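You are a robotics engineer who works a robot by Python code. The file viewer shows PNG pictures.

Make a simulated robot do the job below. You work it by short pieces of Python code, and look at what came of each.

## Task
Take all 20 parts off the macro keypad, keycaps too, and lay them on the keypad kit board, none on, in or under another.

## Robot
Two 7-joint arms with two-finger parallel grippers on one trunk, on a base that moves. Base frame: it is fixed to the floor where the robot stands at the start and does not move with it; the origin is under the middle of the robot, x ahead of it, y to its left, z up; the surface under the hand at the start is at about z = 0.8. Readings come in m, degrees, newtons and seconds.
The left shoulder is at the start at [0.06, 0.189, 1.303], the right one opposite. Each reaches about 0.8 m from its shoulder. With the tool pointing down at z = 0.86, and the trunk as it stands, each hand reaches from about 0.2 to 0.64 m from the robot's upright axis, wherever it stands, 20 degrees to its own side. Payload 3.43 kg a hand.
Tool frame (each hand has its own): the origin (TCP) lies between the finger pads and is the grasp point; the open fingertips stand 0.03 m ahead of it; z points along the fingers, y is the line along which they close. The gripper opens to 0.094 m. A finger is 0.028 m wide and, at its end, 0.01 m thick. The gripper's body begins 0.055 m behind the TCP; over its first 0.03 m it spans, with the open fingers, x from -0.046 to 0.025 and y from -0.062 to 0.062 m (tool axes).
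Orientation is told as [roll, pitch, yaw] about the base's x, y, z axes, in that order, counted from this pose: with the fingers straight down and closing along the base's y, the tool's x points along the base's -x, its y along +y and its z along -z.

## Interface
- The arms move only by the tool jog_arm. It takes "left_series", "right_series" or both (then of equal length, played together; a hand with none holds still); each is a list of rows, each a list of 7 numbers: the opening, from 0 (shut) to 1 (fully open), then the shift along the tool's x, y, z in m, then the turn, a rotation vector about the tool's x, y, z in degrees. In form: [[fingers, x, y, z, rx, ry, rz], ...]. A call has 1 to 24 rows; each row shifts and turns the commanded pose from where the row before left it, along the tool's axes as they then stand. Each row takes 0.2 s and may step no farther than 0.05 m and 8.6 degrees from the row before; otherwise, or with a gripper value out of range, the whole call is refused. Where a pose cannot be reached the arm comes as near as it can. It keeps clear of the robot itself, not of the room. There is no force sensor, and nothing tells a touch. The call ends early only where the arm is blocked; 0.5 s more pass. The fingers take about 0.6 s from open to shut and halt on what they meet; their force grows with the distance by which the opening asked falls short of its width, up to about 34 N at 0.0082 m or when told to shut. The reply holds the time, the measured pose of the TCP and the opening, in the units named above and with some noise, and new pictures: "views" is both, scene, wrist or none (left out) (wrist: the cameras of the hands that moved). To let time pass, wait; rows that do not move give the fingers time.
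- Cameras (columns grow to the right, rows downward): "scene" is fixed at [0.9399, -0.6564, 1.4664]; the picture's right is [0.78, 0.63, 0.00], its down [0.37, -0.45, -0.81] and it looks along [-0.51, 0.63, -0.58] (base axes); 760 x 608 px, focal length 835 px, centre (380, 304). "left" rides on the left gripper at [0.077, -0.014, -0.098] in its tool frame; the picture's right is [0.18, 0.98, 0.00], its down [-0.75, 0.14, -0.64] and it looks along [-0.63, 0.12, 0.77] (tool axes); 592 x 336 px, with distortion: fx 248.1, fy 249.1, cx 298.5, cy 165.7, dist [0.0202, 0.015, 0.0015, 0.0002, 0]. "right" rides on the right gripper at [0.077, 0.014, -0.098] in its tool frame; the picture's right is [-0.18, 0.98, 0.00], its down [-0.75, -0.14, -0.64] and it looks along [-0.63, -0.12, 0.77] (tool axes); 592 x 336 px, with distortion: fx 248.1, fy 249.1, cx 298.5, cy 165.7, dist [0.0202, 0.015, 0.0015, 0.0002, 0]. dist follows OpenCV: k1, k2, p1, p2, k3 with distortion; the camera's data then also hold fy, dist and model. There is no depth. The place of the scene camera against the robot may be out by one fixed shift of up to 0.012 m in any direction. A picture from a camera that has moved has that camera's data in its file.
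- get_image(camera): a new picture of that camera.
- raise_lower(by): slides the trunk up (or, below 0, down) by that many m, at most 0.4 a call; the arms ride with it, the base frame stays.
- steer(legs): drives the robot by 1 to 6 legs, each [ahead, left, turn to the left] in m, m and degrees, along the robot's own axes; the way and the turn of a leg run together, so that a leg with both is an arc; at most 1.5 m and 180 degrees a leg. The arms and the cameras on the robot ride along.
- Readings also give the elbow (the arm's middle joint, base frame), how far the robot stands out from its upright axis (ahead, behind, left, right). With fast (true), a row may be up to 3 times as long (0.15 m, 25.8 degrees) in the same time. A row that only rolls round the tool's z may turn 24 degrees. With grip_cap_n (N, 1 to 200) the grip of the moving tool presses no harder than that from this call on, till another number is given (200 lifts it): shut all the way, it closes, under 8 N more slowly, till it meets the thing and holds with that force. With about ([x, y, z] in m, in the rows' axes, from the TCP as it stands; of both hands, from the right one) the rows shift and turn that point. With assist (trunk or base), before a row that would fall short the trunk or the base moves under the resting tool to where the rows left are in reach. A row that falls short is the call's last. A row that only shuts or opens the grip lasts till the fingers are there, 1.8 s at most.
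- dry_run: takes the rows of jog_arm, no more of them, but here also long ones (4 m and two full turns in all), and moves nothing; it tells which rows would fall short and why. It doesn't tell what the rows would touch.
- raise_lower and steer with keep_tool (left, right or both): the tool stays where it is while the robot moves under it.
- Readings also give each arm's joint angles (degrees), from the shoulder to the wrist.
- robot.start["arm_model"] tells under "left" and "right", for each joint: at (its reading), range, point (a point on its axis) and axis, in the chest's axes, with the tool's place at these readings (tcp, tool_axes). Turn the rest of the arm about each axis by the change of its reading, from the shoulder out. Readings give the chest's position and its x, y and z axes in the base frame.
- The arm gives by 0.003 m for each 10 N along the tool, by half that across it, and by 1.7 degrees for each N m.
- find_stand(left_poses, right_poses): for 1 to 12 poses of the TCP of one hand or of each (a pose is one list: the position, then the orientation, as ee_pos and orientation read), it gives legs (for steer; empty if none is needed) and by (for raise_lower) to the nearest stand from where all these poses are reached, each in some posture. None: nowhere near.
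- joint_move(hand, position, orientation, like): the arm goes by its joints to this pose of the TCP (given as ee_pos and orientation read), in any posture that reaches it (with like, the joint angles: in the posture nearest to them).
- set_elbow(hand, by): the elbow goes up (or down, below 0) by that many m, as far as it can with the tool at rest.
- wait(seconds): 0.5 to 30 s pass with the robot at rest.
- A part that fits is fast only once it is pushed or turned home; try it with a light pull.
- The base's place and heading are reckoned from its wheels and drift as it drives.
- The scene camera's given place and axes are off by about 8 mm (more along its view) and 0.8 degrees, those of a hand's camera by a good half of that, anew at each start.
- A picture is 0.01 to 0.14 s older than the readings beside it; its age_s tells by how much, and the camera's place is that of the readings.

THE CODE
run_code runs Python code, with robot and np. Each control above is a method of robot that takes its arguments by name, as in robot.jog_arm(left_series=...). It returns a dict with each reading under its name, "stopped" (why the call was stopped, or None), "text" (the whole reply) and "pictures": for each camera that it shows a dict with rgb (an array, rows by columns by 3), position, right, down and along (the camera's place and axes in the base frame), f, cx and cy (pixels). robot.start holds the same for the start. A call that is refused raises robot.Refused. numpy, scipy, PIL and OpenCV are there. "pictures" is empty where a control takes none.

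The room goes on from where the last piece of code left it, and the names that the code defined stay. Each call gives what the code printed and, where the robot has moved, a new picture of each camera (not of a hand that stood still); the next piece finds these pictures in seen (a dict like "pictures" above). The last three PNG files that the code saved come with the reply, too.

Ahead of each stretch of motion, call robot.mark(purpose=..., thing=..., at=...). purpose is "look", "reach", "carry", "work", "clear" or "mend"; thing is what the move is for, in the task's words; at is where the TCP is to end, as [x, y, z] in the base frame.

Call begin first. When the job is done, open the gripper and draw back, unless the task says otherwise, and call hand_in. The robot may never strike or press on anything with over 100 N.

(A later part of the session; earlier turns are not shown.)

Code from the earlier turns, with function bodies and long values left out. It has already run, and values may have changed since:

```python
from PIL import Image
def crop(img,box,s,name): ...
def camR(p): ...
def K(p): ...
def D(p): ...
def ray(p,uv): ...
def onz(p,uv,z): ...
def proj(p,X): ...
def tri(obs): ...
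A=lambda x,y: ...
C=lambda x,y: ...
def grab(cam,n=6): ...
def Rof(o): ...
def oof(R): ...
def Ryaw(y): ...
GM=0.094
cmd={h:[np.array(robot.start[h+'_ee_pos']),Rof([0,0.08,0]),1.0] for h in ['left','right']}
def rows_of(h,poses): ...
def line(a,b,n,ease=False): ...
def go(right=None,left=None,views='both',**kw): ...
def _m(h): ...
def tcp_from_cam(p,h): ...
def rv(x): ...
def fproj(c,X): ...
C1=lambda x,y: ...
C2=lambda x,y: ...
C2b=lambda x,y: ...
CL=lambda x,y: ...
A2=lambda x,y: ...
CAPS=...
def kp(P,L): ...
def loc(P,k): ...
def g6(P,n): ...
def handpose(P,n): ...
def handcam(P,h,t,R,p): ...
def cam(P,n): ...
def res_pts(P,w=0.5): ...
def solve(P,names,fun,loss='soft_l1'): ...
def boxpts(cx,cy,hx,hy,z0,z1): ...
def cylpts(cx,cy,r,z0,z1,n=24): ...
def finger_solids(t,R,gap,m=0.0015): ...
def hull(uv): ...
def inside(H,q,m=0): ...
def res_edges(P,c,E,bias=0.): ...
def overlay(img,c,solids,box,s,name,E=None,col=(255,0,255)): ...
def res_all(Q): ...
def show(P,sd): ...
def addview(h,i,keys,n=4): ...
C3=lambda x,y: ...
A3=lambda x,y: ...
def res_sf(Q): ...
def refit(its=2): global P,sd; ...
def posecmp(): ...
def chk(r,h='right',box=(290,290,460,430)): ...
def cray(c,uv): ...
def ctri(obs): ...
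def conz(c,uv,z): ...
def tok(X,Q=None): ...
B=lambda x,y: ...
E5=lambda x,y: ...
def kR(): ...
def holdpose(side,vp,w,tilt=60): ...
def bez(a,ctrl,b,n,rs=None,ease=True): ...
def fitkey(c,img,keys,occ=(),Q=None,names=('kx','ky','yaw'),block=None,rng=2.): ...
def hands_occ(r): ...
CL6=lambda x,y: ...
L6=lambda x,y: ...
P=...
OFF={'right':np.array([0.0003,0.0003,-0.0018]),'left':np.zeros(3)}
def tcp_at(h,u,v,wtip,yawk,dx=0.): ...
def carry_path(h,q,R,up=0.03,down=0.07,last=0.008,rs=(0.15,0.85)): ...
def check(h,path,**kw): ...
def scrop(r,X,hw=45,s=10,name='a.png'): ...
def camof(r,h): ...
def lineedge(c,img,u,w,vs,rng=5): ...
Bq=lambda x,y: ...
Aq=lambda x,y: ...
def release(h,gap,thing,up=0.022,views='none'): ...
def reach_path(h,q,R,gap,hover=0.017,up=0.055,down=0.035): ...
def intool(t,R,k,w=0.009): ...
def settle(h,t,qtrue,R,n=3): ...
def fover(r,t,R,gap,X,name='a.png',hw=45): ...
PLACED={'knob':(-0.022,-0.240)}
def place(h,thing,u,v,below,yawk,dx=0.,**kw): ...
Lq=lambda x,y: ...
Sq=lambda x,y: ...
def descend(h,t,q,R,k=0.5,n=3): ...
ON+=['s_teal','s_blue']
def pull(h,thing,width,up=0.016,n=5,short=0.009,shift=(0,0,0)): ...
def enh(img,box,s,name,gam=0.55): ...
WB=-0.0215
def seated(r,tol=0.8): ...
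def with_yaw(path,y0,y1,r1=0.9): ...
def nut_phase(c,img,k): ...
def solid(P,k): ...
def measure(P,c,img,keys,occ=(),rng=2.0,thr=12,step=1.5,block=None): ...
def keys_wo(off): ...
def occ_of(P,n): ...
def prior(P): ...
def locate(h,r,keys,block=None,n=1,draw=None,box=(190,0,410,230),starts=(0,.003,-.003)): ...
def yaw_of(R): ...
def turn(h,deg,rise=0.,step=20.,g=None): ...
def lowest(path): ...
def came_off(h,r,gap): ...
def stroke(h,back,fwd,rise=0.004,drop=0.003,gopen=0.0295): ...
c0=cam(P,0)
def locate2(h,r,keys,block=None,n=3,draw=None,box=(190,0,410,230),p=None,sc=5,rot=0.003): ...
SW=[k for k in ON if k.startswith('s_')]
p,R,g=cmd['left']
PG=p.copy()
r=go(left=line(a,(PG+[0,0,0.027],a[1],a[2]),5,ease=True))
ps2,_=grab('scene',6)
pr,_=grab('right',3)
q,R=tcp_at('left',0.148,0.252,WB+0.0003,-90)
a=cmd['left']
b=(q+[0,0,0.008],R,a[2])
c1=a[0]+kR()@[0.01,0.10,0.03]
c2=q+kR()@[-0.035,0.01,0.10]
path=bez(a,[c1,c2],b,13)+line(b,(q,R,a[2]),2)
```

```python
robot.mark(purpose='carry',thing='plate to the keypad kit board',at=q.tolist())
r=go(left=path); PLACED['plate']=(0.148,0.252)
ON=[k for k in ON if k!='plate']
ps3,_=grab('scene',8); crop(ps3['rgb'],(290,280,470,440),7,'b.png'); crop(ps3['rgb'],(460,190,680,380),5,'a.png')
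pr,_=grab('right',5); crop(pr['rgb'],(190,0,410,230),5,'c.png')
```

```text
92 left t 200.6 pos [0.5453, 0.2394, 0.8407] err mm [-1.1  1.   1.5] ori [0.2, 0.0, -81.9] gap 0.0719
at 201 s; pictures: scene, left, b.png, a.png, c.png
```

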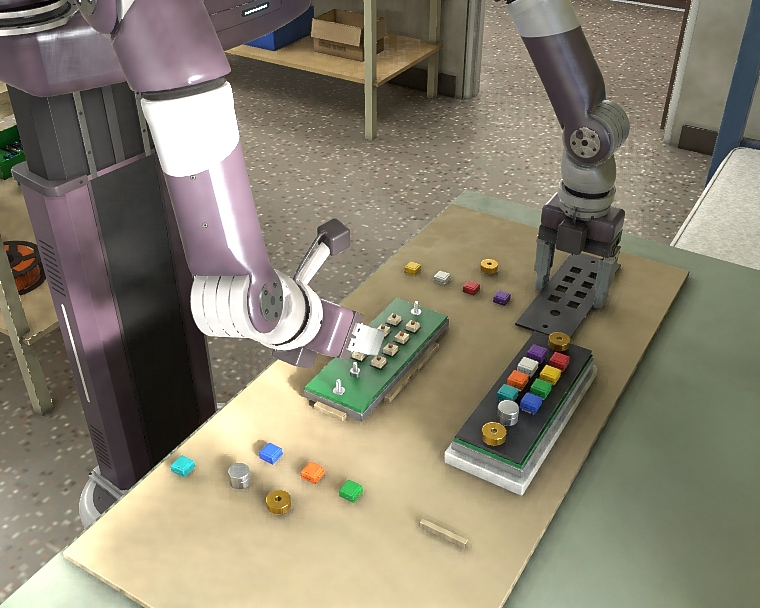

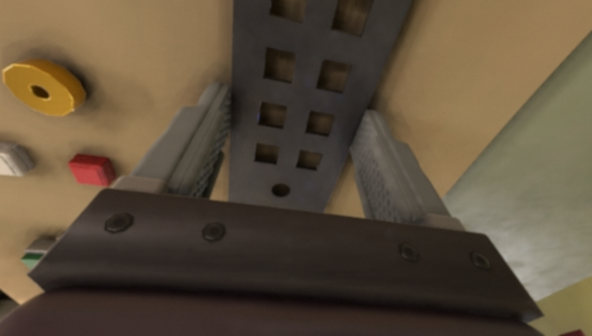

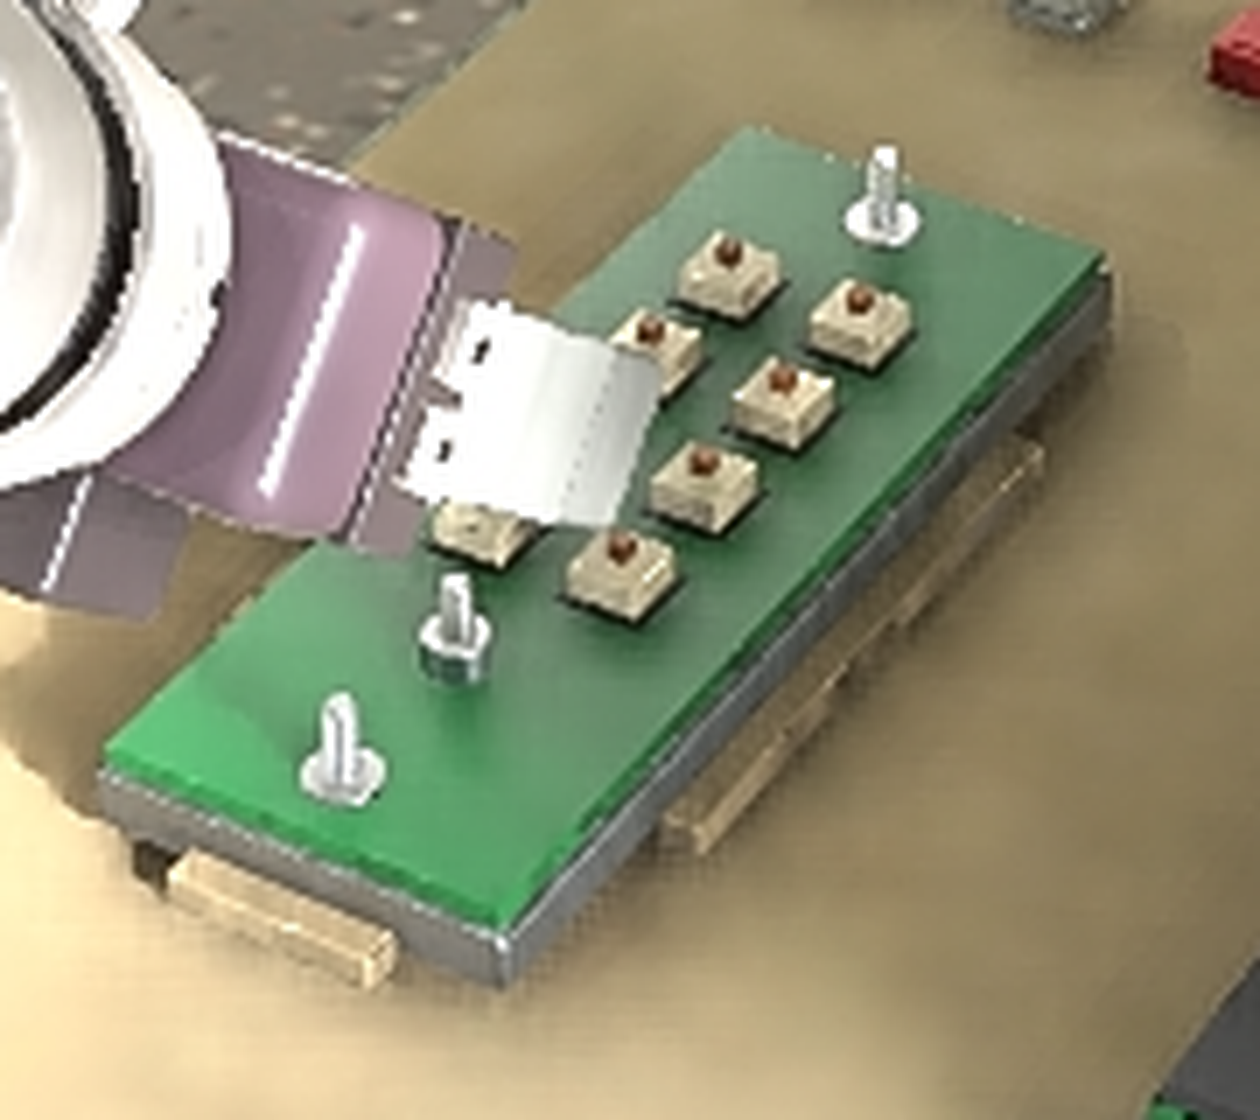

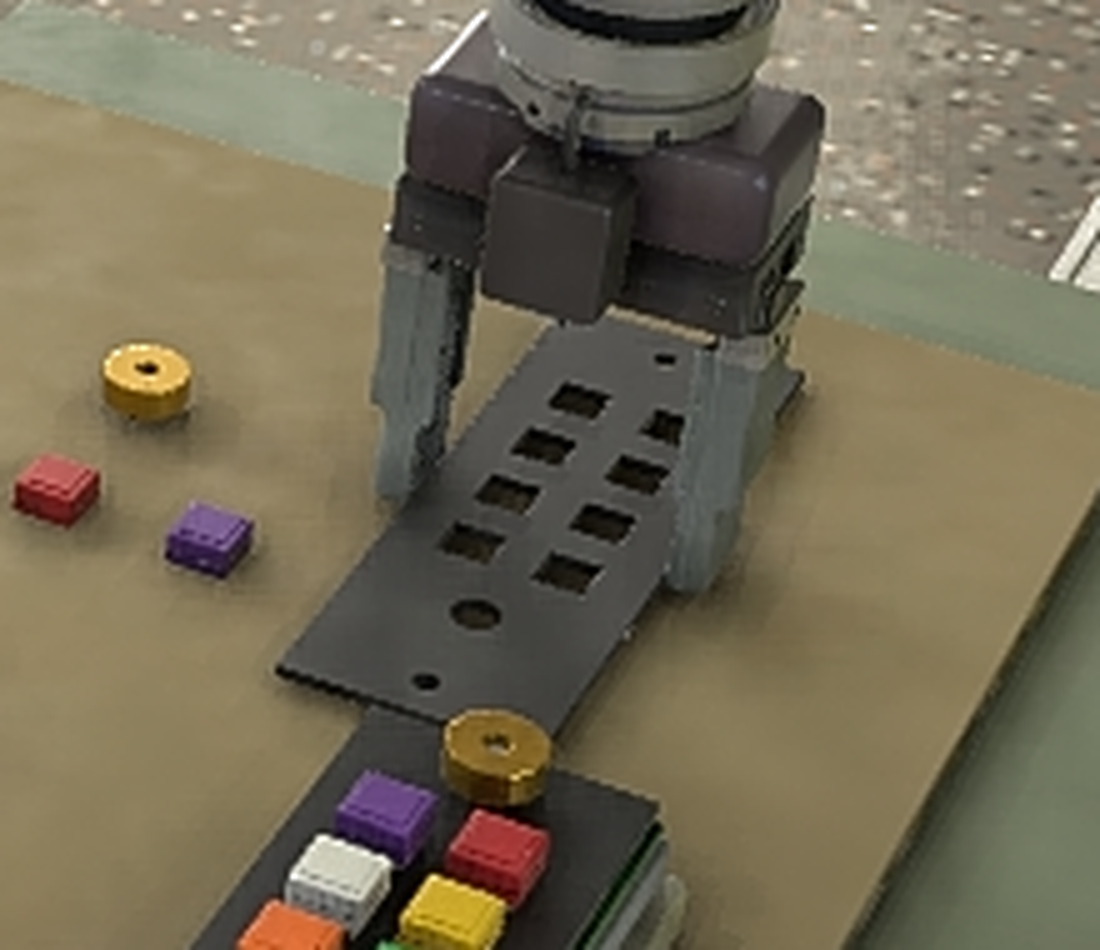

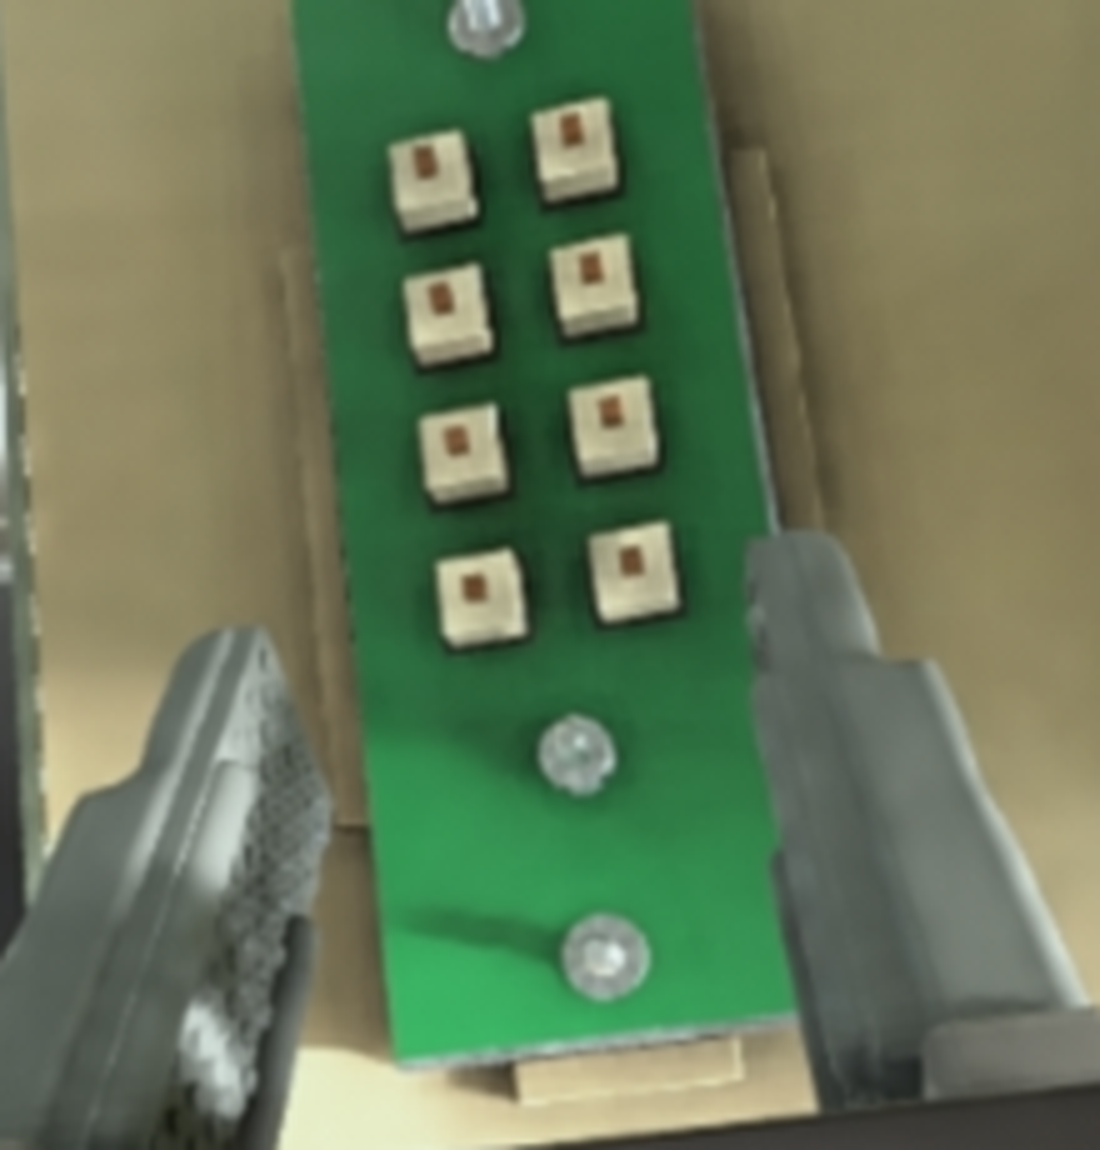

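```python
def draw_pts(img,c,groups,box,s,name):
    from PIL import ImageDraw
    im=Image.fromarray(img).crop(box); im=im.resize((im.width*s,im.height*s),Image.BICUBIC); d=ImageDraw.Draw(im)
    for X,col in groups:
        uv=(fproj(c,np.array(X))+0.5-box[:2])*s
        d.line([tuple(x) for x in np.r_[uv,uv[:1]]],fill=col,width=1)
    im.save(name)
rect=lambda u,v,a,b,w:kp(P,[[u-a,v-b,w],[u+a,v-b,w],[u+a,v+b,w],[u-a,v+b,w]])
G=[(rect(-.0003,-.0005,.0374,.1025,-.0054),'magenta')]
for k in CAPS:
    u,v,_=loc(P,k); G+=[(rect(u-.0003,v-.0005,.0064,.0064,.0034),'red'),(rect(u-.0003,v-.0005,.0064,.0064,-.0045),'cyan')]
draw_pts(ps3['rgb'],c0,G,(355,300,430,380),16,'a.png')
draw_pts(ps3['rgb'],c0,G,(295,290,460,430),8,'b.png')
draw_pts(ps3['rgb'],c0,[(rect(.148,.252,P['a'],P['b'],WB-.0026+.0036),'magenta'),(rect(.148,.252,P['a'],P['b'],WB-.0026),'cyan')],(505,240,635,350),9,'c.png')
```

```text
at 201 s; pictures: a.png, b.png, c.png
```

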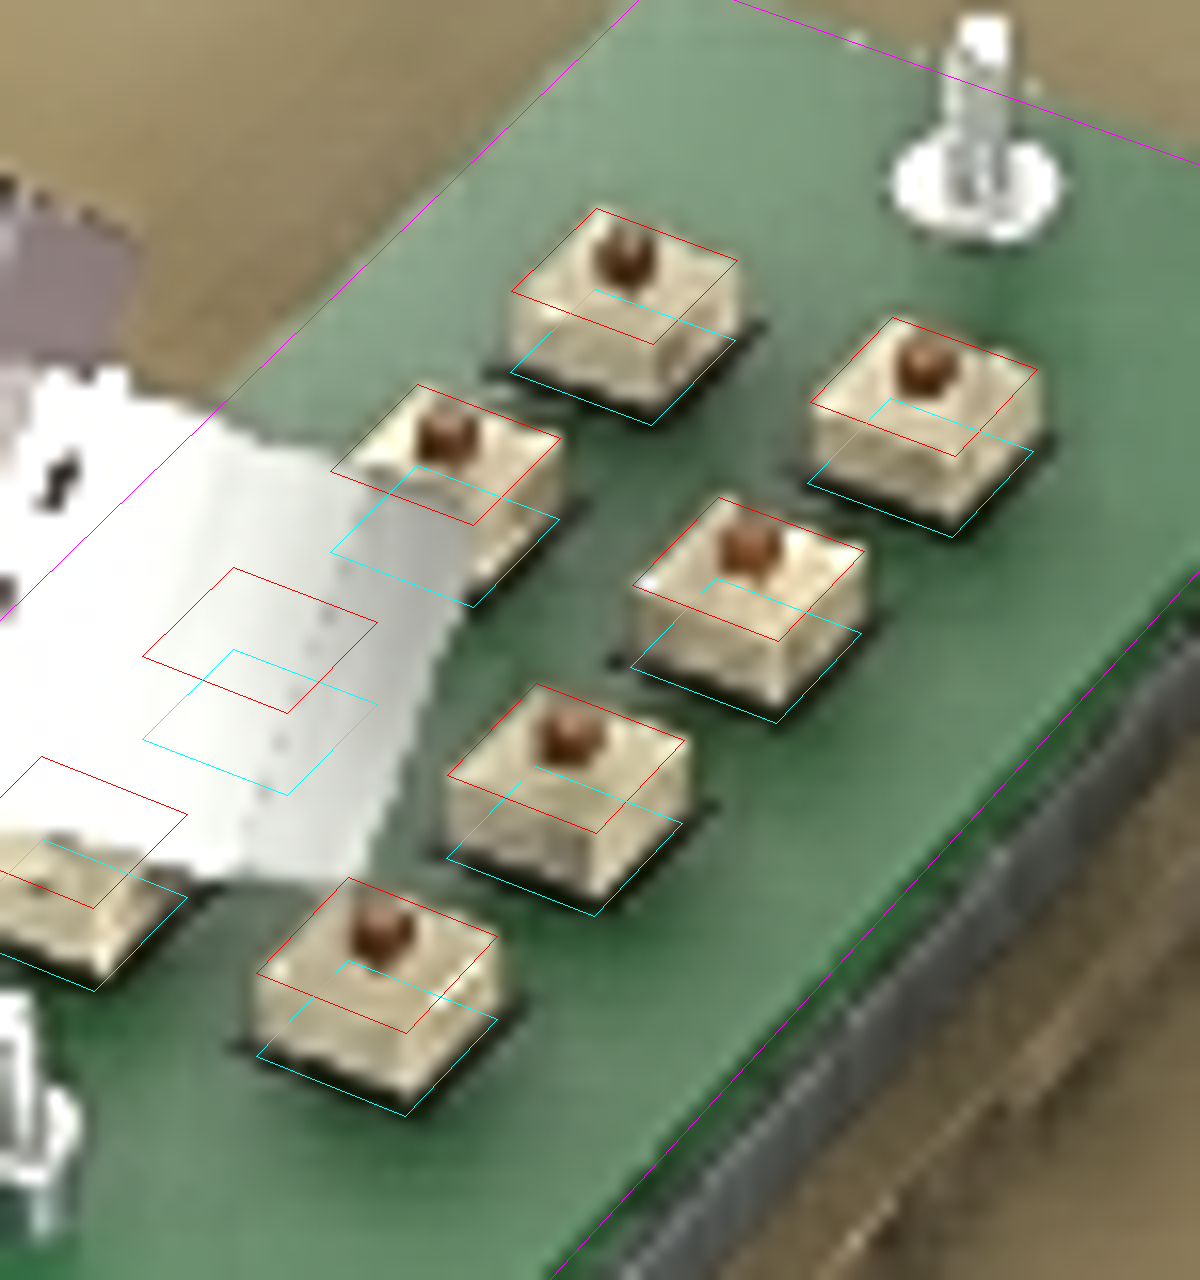

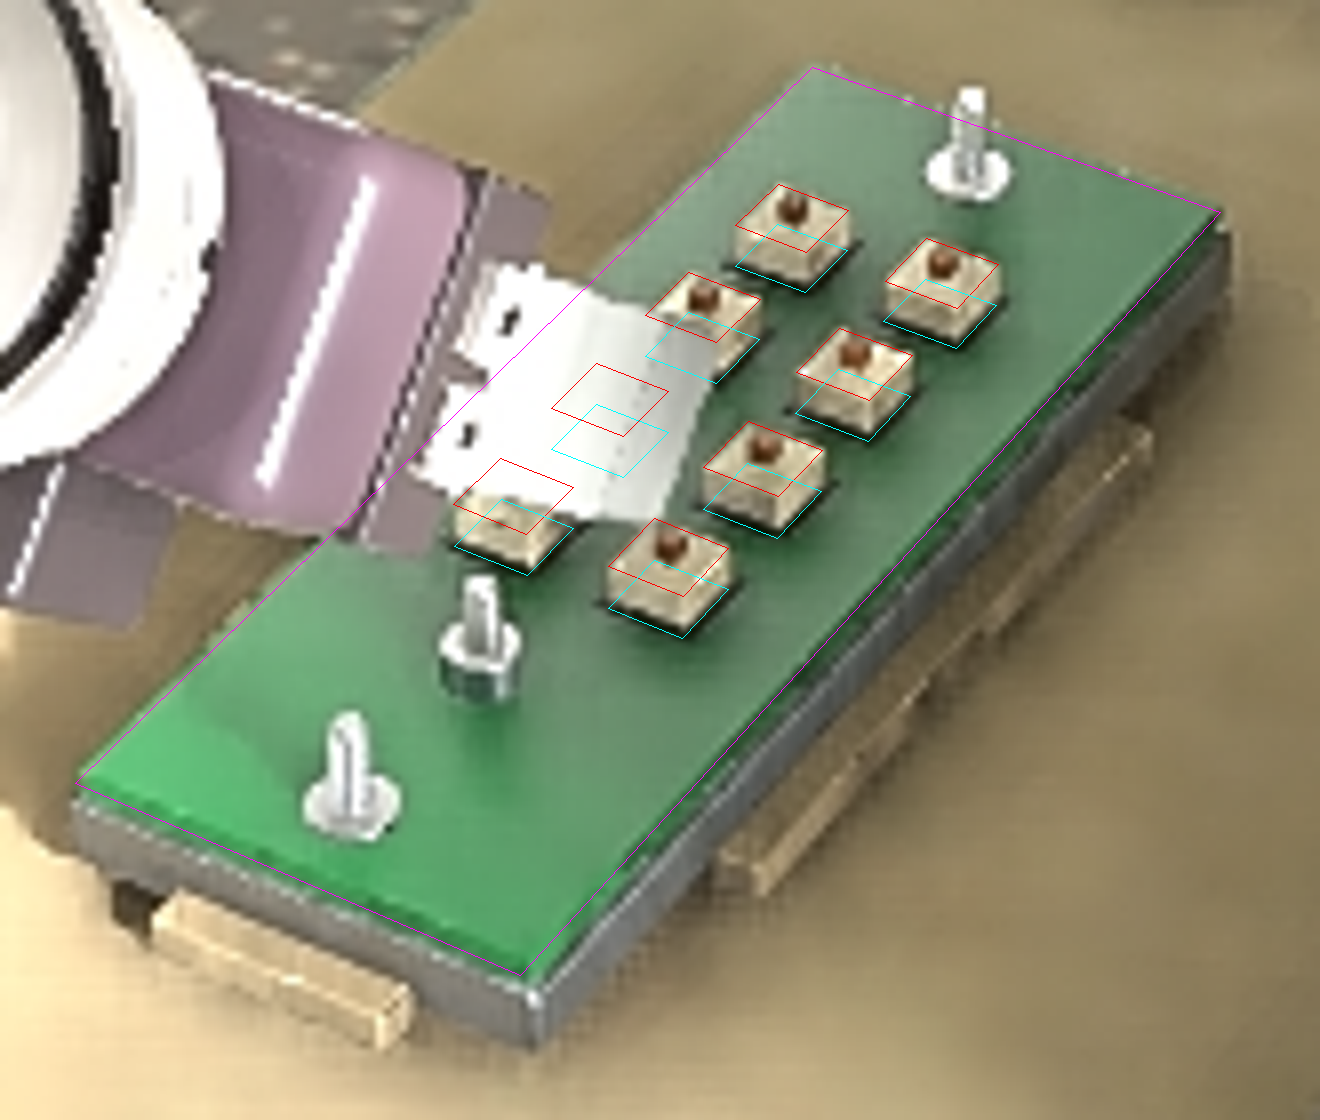

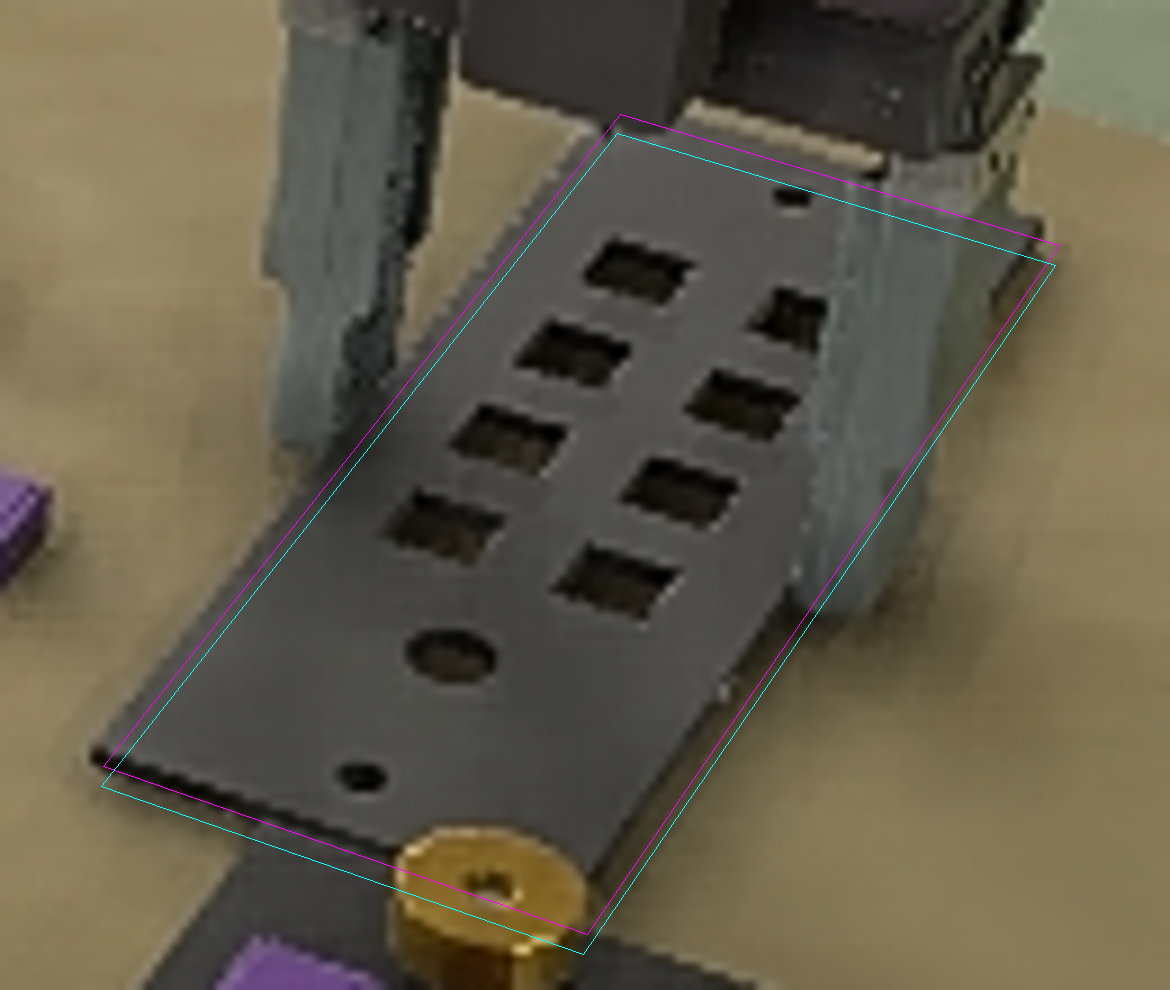

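```python
P['sb']=-0.0034
p,R,g=cmd['left']; p1=p-[0,0,0.0012]
robot.mark(purpose='clear',thing='plate',at=(p+[0,0,0.022]).tolist())
r=go(left=[(p1,R,g),(p1,R,0.080/GM),(p1,R,0.082/GM),(p+[0,0,0.008],R,0.082/GM),(p+[0,0,0.022],R,0.080/GM)],views='none')
WS=0.0004; GS=0.0170
u,v,_=loc(P,'yellow'); q,R=tcp_at('left',u-0.0002,v-0.0003,WS,-90)
pathL=reach_path('left',q,R,GS,hover=0.017,up=0.05,down=0.04)
a=cmd['right']; ph,Rr=holdpose(-1,-0.028,-0.0020,49); ph=ph+OFF['right']
b=(ph+[0,0,0.004],Rr,a[2])
pathR=bez(a,[ph+[0,0,0.035]],b,7)+line(b,(ph-[0,0,0.0055],Rr,a[2]),3)
check('left',pathL); check('right',pathR)
print(len(pathL)); print(lowest(pathL)); print(lowest(pathR))
robot.mark(purpose='reach',thing='switch (under the yellow keycap), with the other hand holding the keypad down',at=q.tolist())
r=go(left=pathL,right=pathR)
t,Rm,c=locate2('left',r,ON,n=4,draw='a.png',box=(190,0,410,230))
print(intool(t,Rm,'yellow',0.003))
t2,R2,c2=locate2('right',r,['s_teal','s_blue','s_orange','s_green'],n=4,draw='b.png')
```

```text
93 left t 202.4 pos [0.5456, 0.2392, 0.8632] err mm [-0.8  0.8  2. ] ori [0.1, 0.0, -81.9] gap 0.0799
9
[[106. 229.  16. 142. 320. 144.]
 [ 96. 208.  27. 129. 299. 155.]
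 [ 83. 179.  35. 112. 270. 163.]
 [ 66. 146.  40.  92. 237. 168.]
 [ 49. 111.  42.  71. 202. 170.]
 [ 32.  78.  41.  51. 169. 169.]
 [ 18.  49.  37.  34. 140. 165.]
 [  8.  26.  30.  20. 117. 158.]
 [  5.  15.  16.  13. 106. 144.]]
[[-27. -62.  44.   1. -99. 196.]
 [-27. -54.  39.   1. -91. 192.]
 [-27. -45.  33.   1. -82. 185.]
 [-27. -36.  24.   1. -73. 177.]
 [-27. -31.  14.   1. -68. 167.]
 [-27. -29.   5.   1. -65. 158.]
 [-27. -28.  -2.   1. -65. 151.]
 [-27. -28.  -5.   1. -65. 148.]
 [-27. -28.  -8.   1. -65. 145.]
 [-27. -28. -11.   1. -65. 142.]]
94 right t 205.2 pos [0.4406, -0.0743, 0.858] err mm [-0.7 -1.4  7.1] ori [-0.1, 49.7, -82.0] gap 0.0551
94 left t 205.2 pos [0.4435, -0.0015, 0.8793] err mm [-0.3  0.2  1.5] ori [0.2, -0.1, -81.9] gap 0.0169
left edges 124 good 116 rms 0.3 true-cmd mm (u,v,w) [ 0.8 -0.7  1.1] rot [-0.14 -0.12  0.03] tip [13.9 27.8 17.3]
[ 0.9 -0.5 44.3]
right edges 102 good 101 rms 0.21 true-cmd mm (u,v,w) [ 0.4 -1.8  8.6] rot [ 0.4   0.1  -0.12] tip [  1.  -20.5   8.3]
at 205 s; pictures: scene, right, left, a.png, b.png
```

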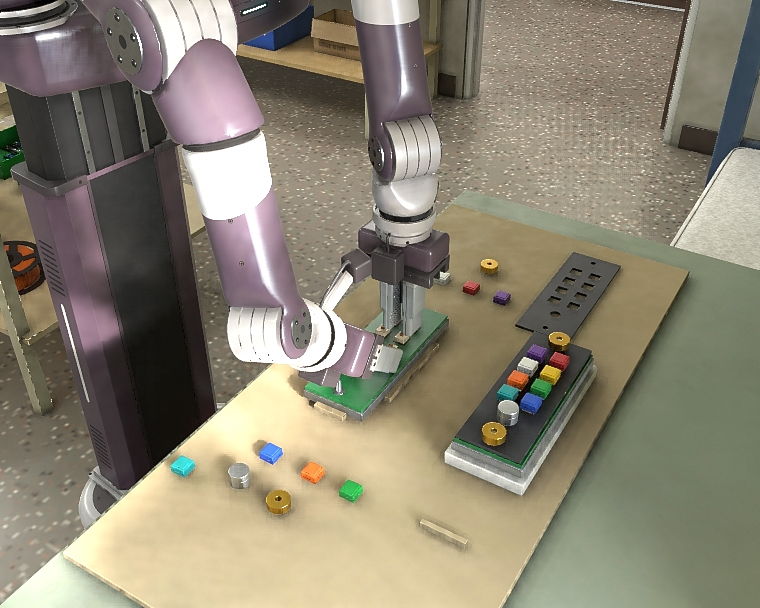

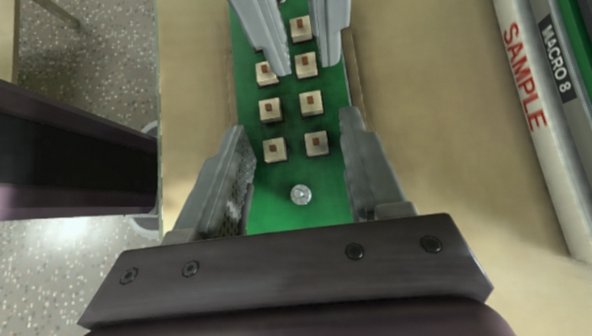

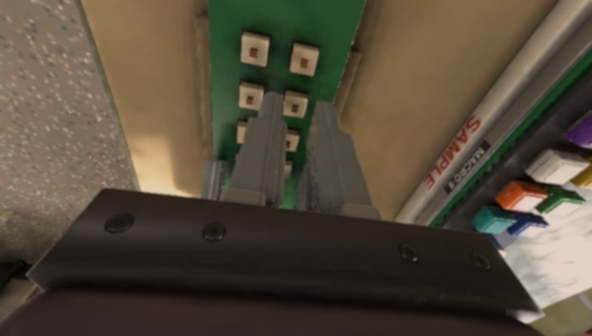

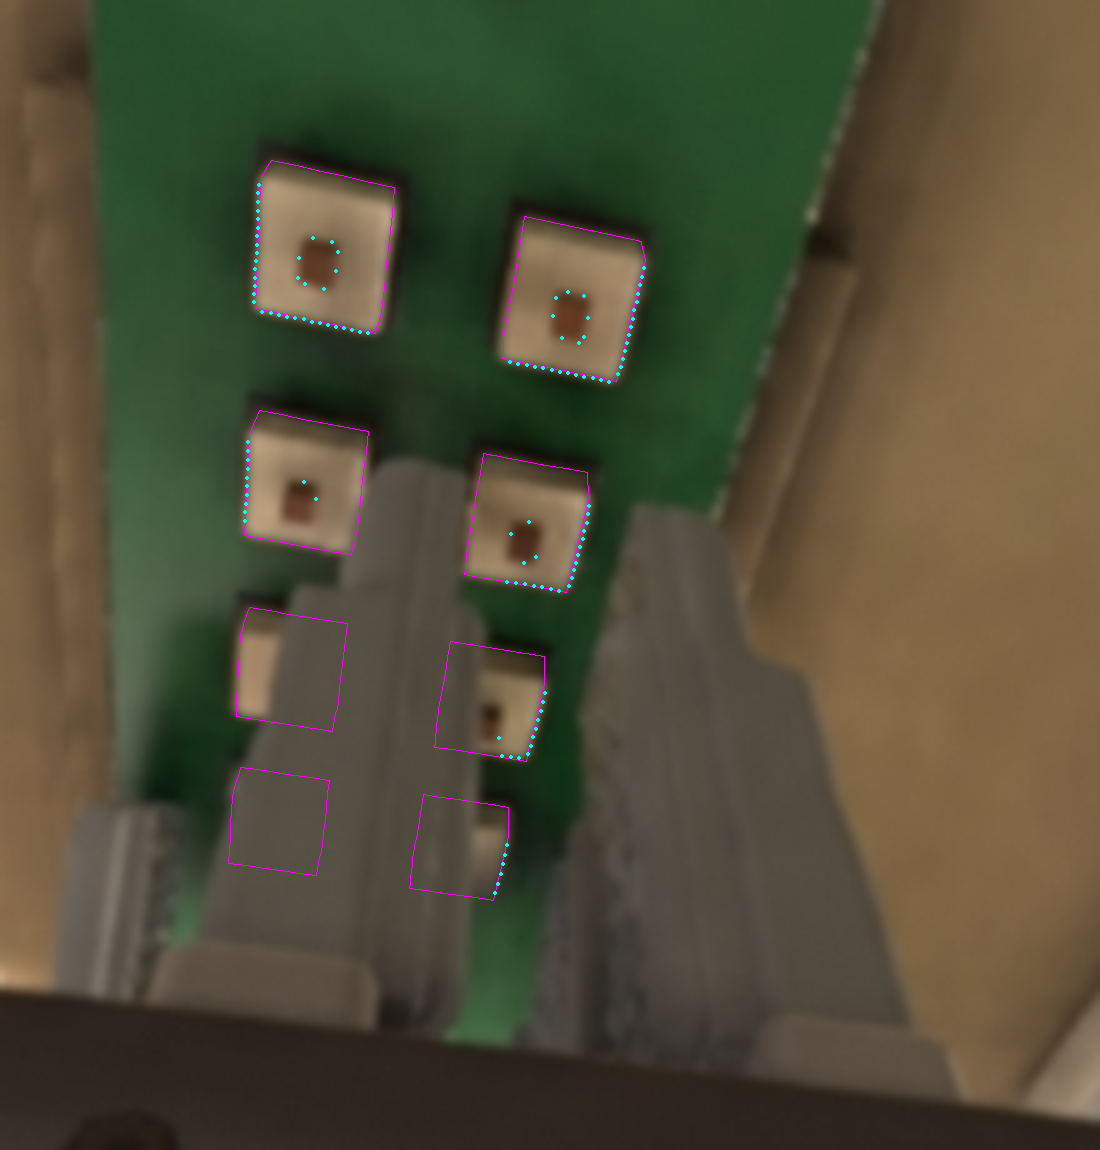

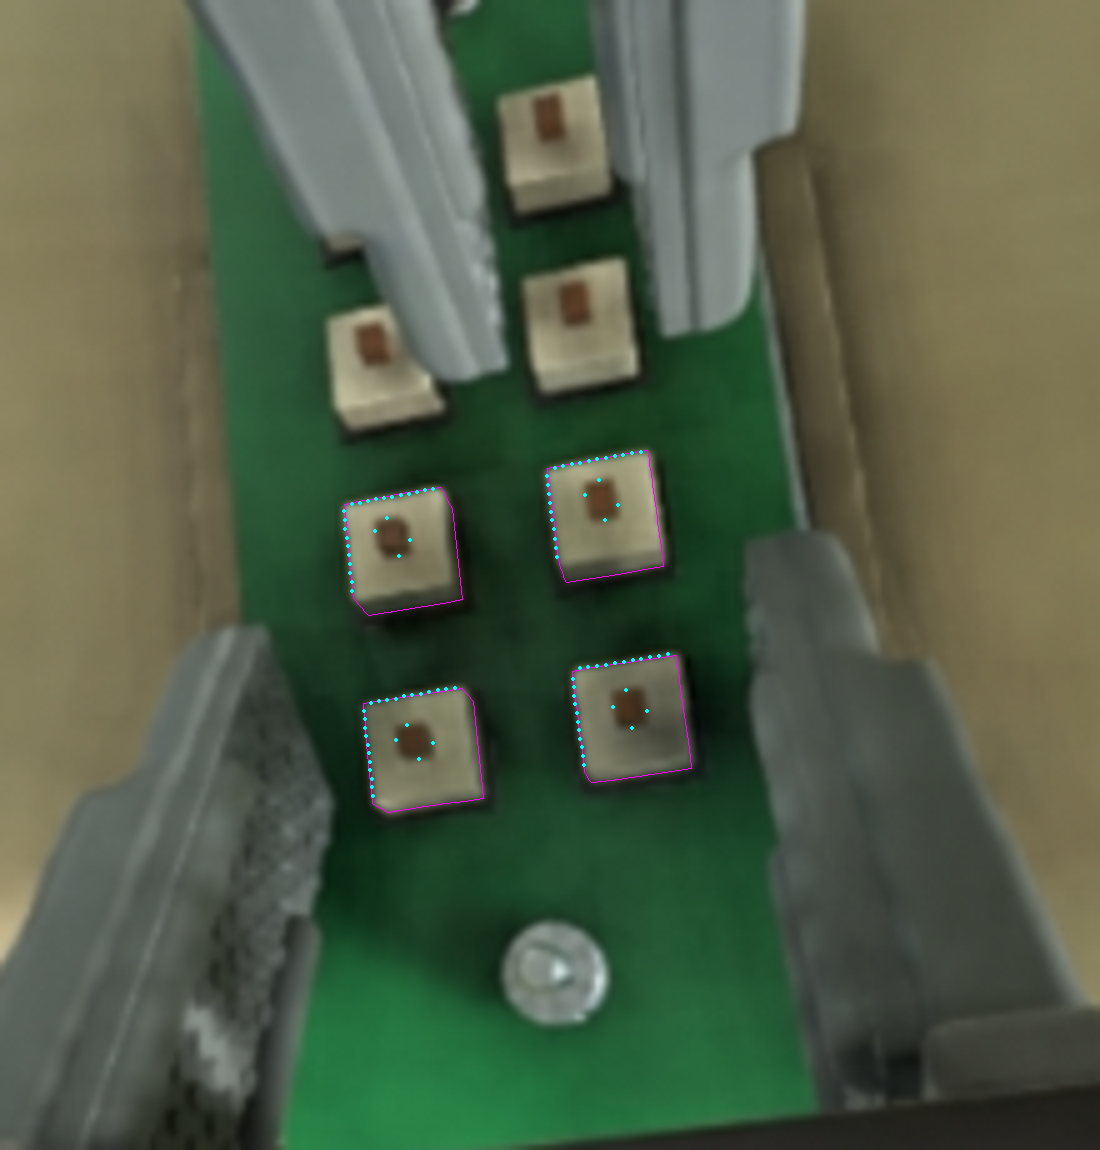

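```python
u,v,_=loc(P,'yellow'); q,R=tcp_at('left',u,v,WS,-90)
path=descend('left',t,q,R,k=0.7)
r=go(left=path)
t,Rm,c=locate2('left',r,ON,n=3); print(intool(t,Rm,'yellow',0.003))
crop(grab('right',3)[0]['rgb'],(230,0,390,130),7,'a.png')
if abs(tok(t+0.03*Rm[:,2])[2]-WS)<0.0016:
    r=pull('left','switch',0.0129,up=0.009,n=4)
    crop(grab('right',3)[0]['rgb'],(230,0,390,130),7,'b.png')
    crop(grab('scene',4)[0]['rgb'],(295,290,460,430),7,'c.png')
```

```text
95 left t 206.4 pos [0.4443, -0.0009, 0.8636] err mm [0.8 0.2 2.7] ori [0.2, -0.1, -81.9] gap 0.0169
left edges 119 good 105 rms 0.33 true-cmd mm (u,v,w) [ 0.8 -0.2  1.7] rot [-0.06 -0.14  0.06] tip [13.6 28.9  0.9]
[-0.3 -0.2 27.9]
96 left t 208.3 pos [0.4443, -0.0015, 0.8718] err mm [ 0.8 -0.4  1.9] ori [0.2, -0.1, -81.9] gap 0.0122
at 208 s; pictures: scene, left, a.png, b.png, c.png
```

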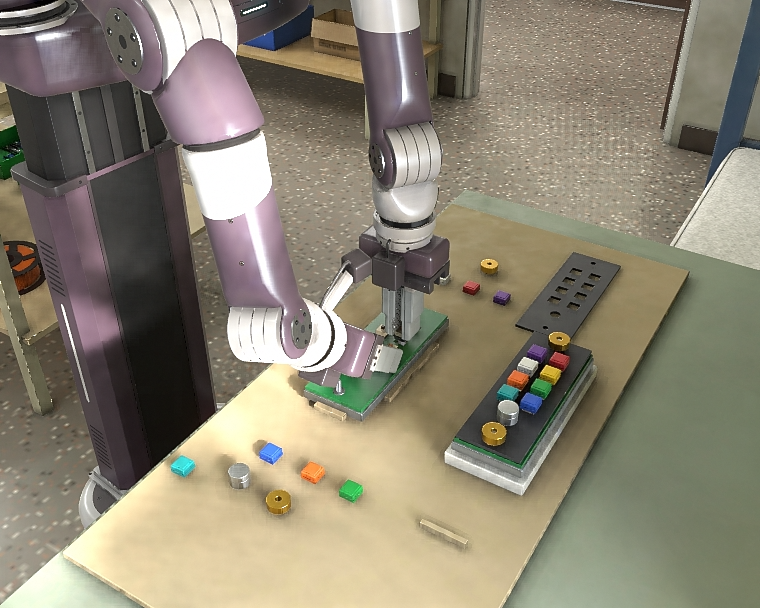

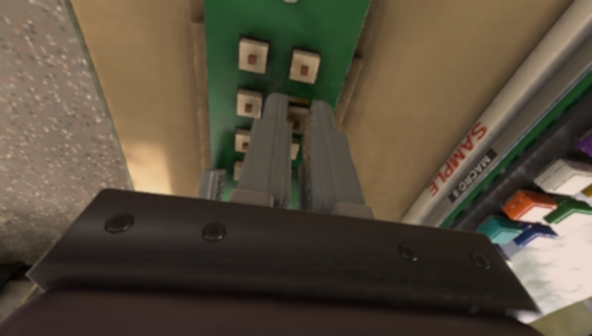

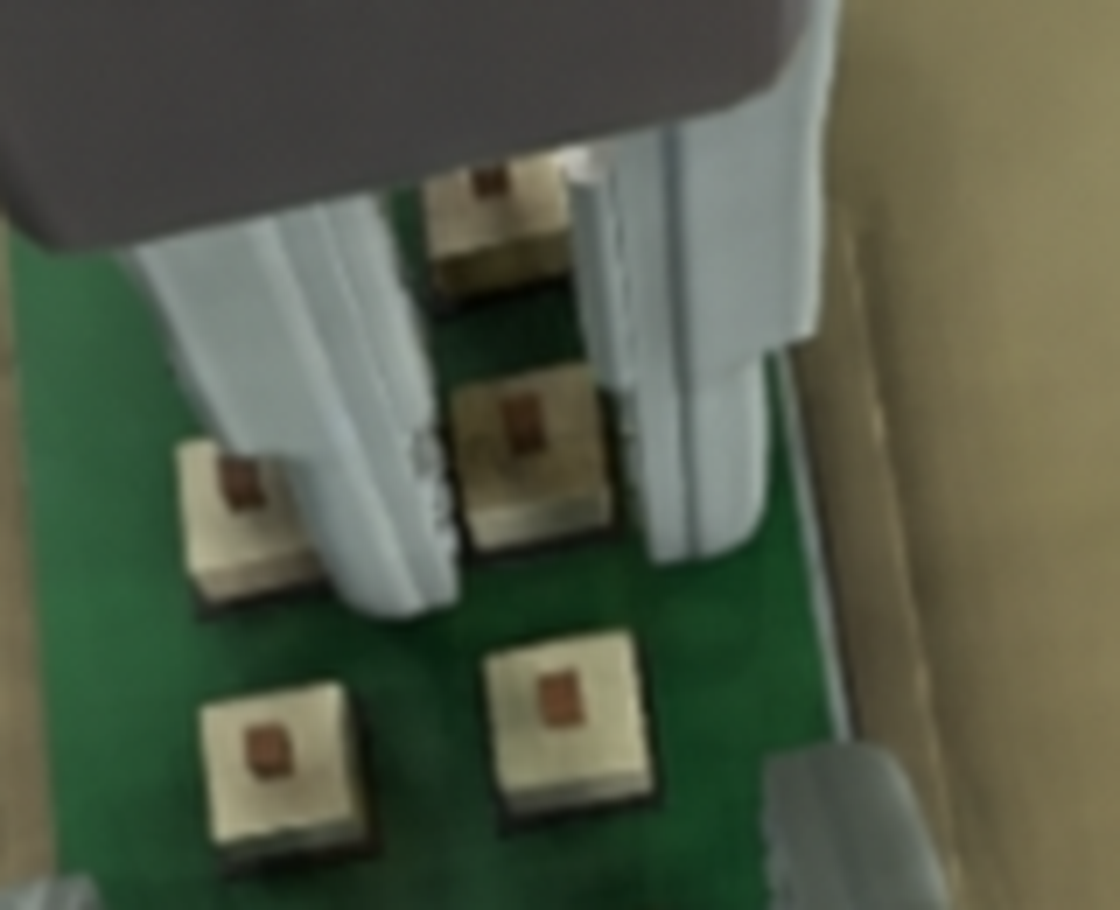

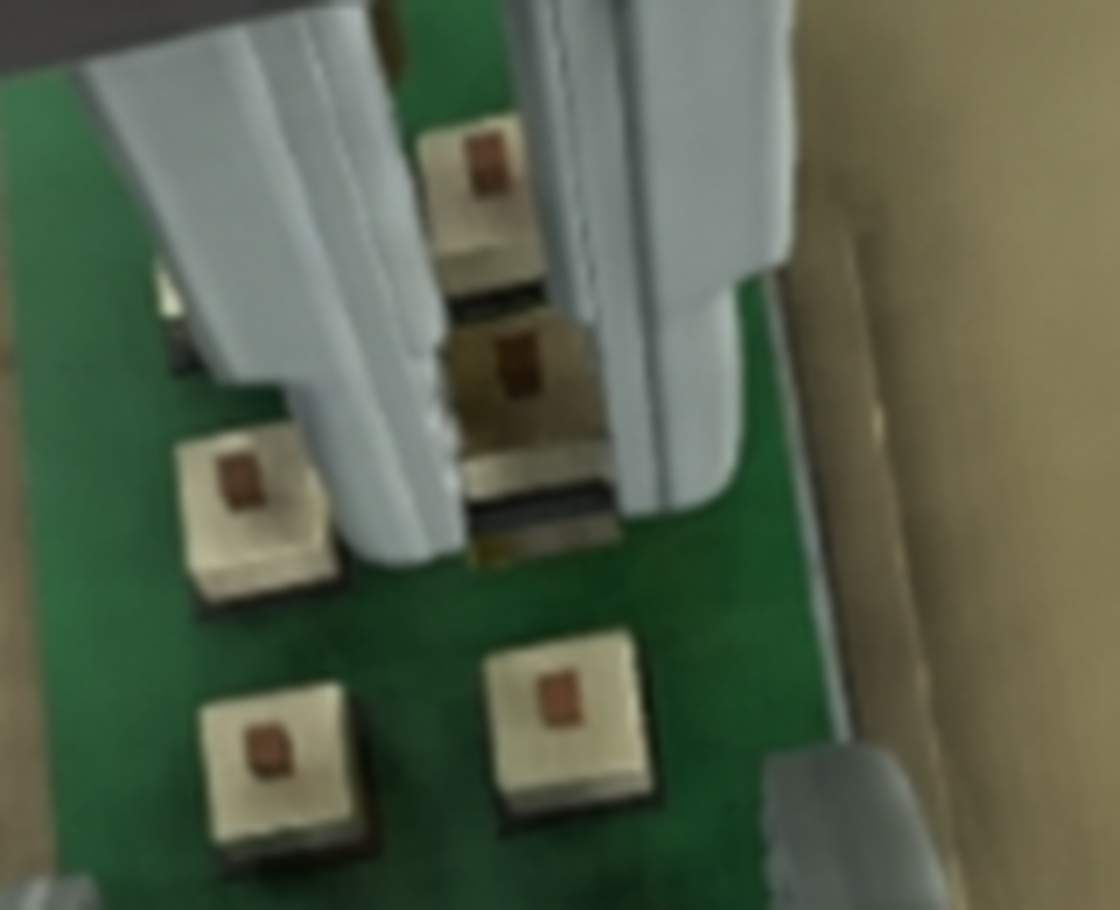

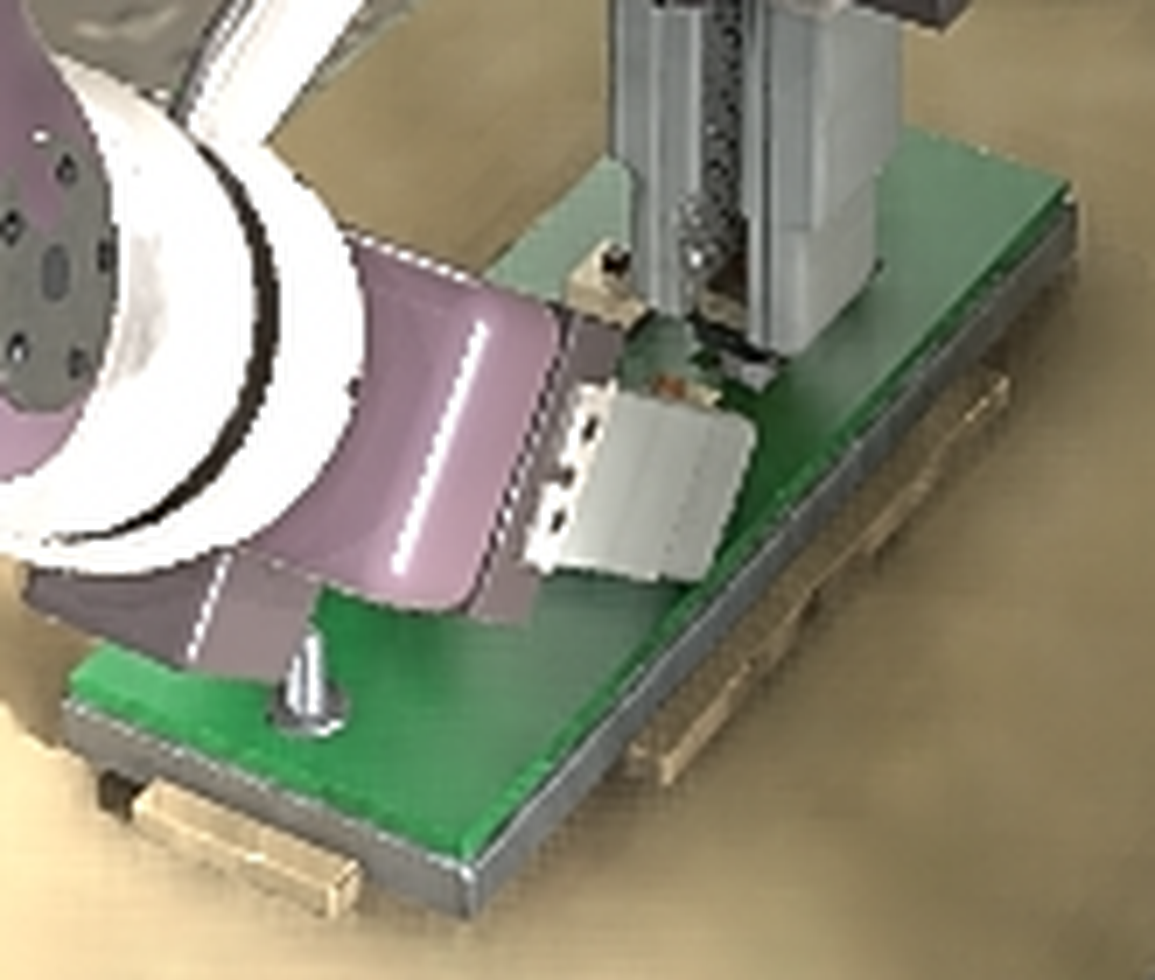

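```python
t,Rm,c=locate2('left',r,[k for k in ON if k!='s_yellow'],n=3)
pr,_=grab('right',8)
t2,R2,c2=locate2('right',r,['s_teal','s_blue','s_orange','s_green','s_white'],p=pr)
u,v,_=loc(P,'yellow'); dz=0.0088
G=[(rect(u,v,.0064,.0064,.0034+dz),'red'),(rect(u,v,.0064,.0064,-.0034+dz),'cyan'),(rect(u,v,.0064,.0064,-.0085+dz),'yellow'),(rect(u,v,.007,.007,-.004),'magenta')]
im=(np.clip((pr['rgb']/255.)**0.6,0,1)*255).astype(np.uint8)
draw_pts(im,c2,G,(280,35,335,95),18,'a.png'); crop(im,(280,35,335,95),18,'b.png')
ps4,_=grab('scene',10); im=(np.clip((ps4['rgb']/255.)**0.6,0,1)*255).astype(np.uint8)
draw_pts(im,c0,G,(380,315,425,360),22,'c.png')
```

```text
left edges 90 good 84 rms 0.26 true-cmd mm (u,v,w) [ 0.8 -0.3  1.3] rot [-0.05 -0.08  0.11] tip [13.7 28.9  9.6]
right edges 104 good 104 rms 0.2 true-cmd mm (u,v,w) [ 0.5 -1.8  8.7] rot [ 0.38  0.1  -0.12] tip [  1.1 -20.6   8.4]
at 208 s; pictures: a.png, b.png, c.png
```

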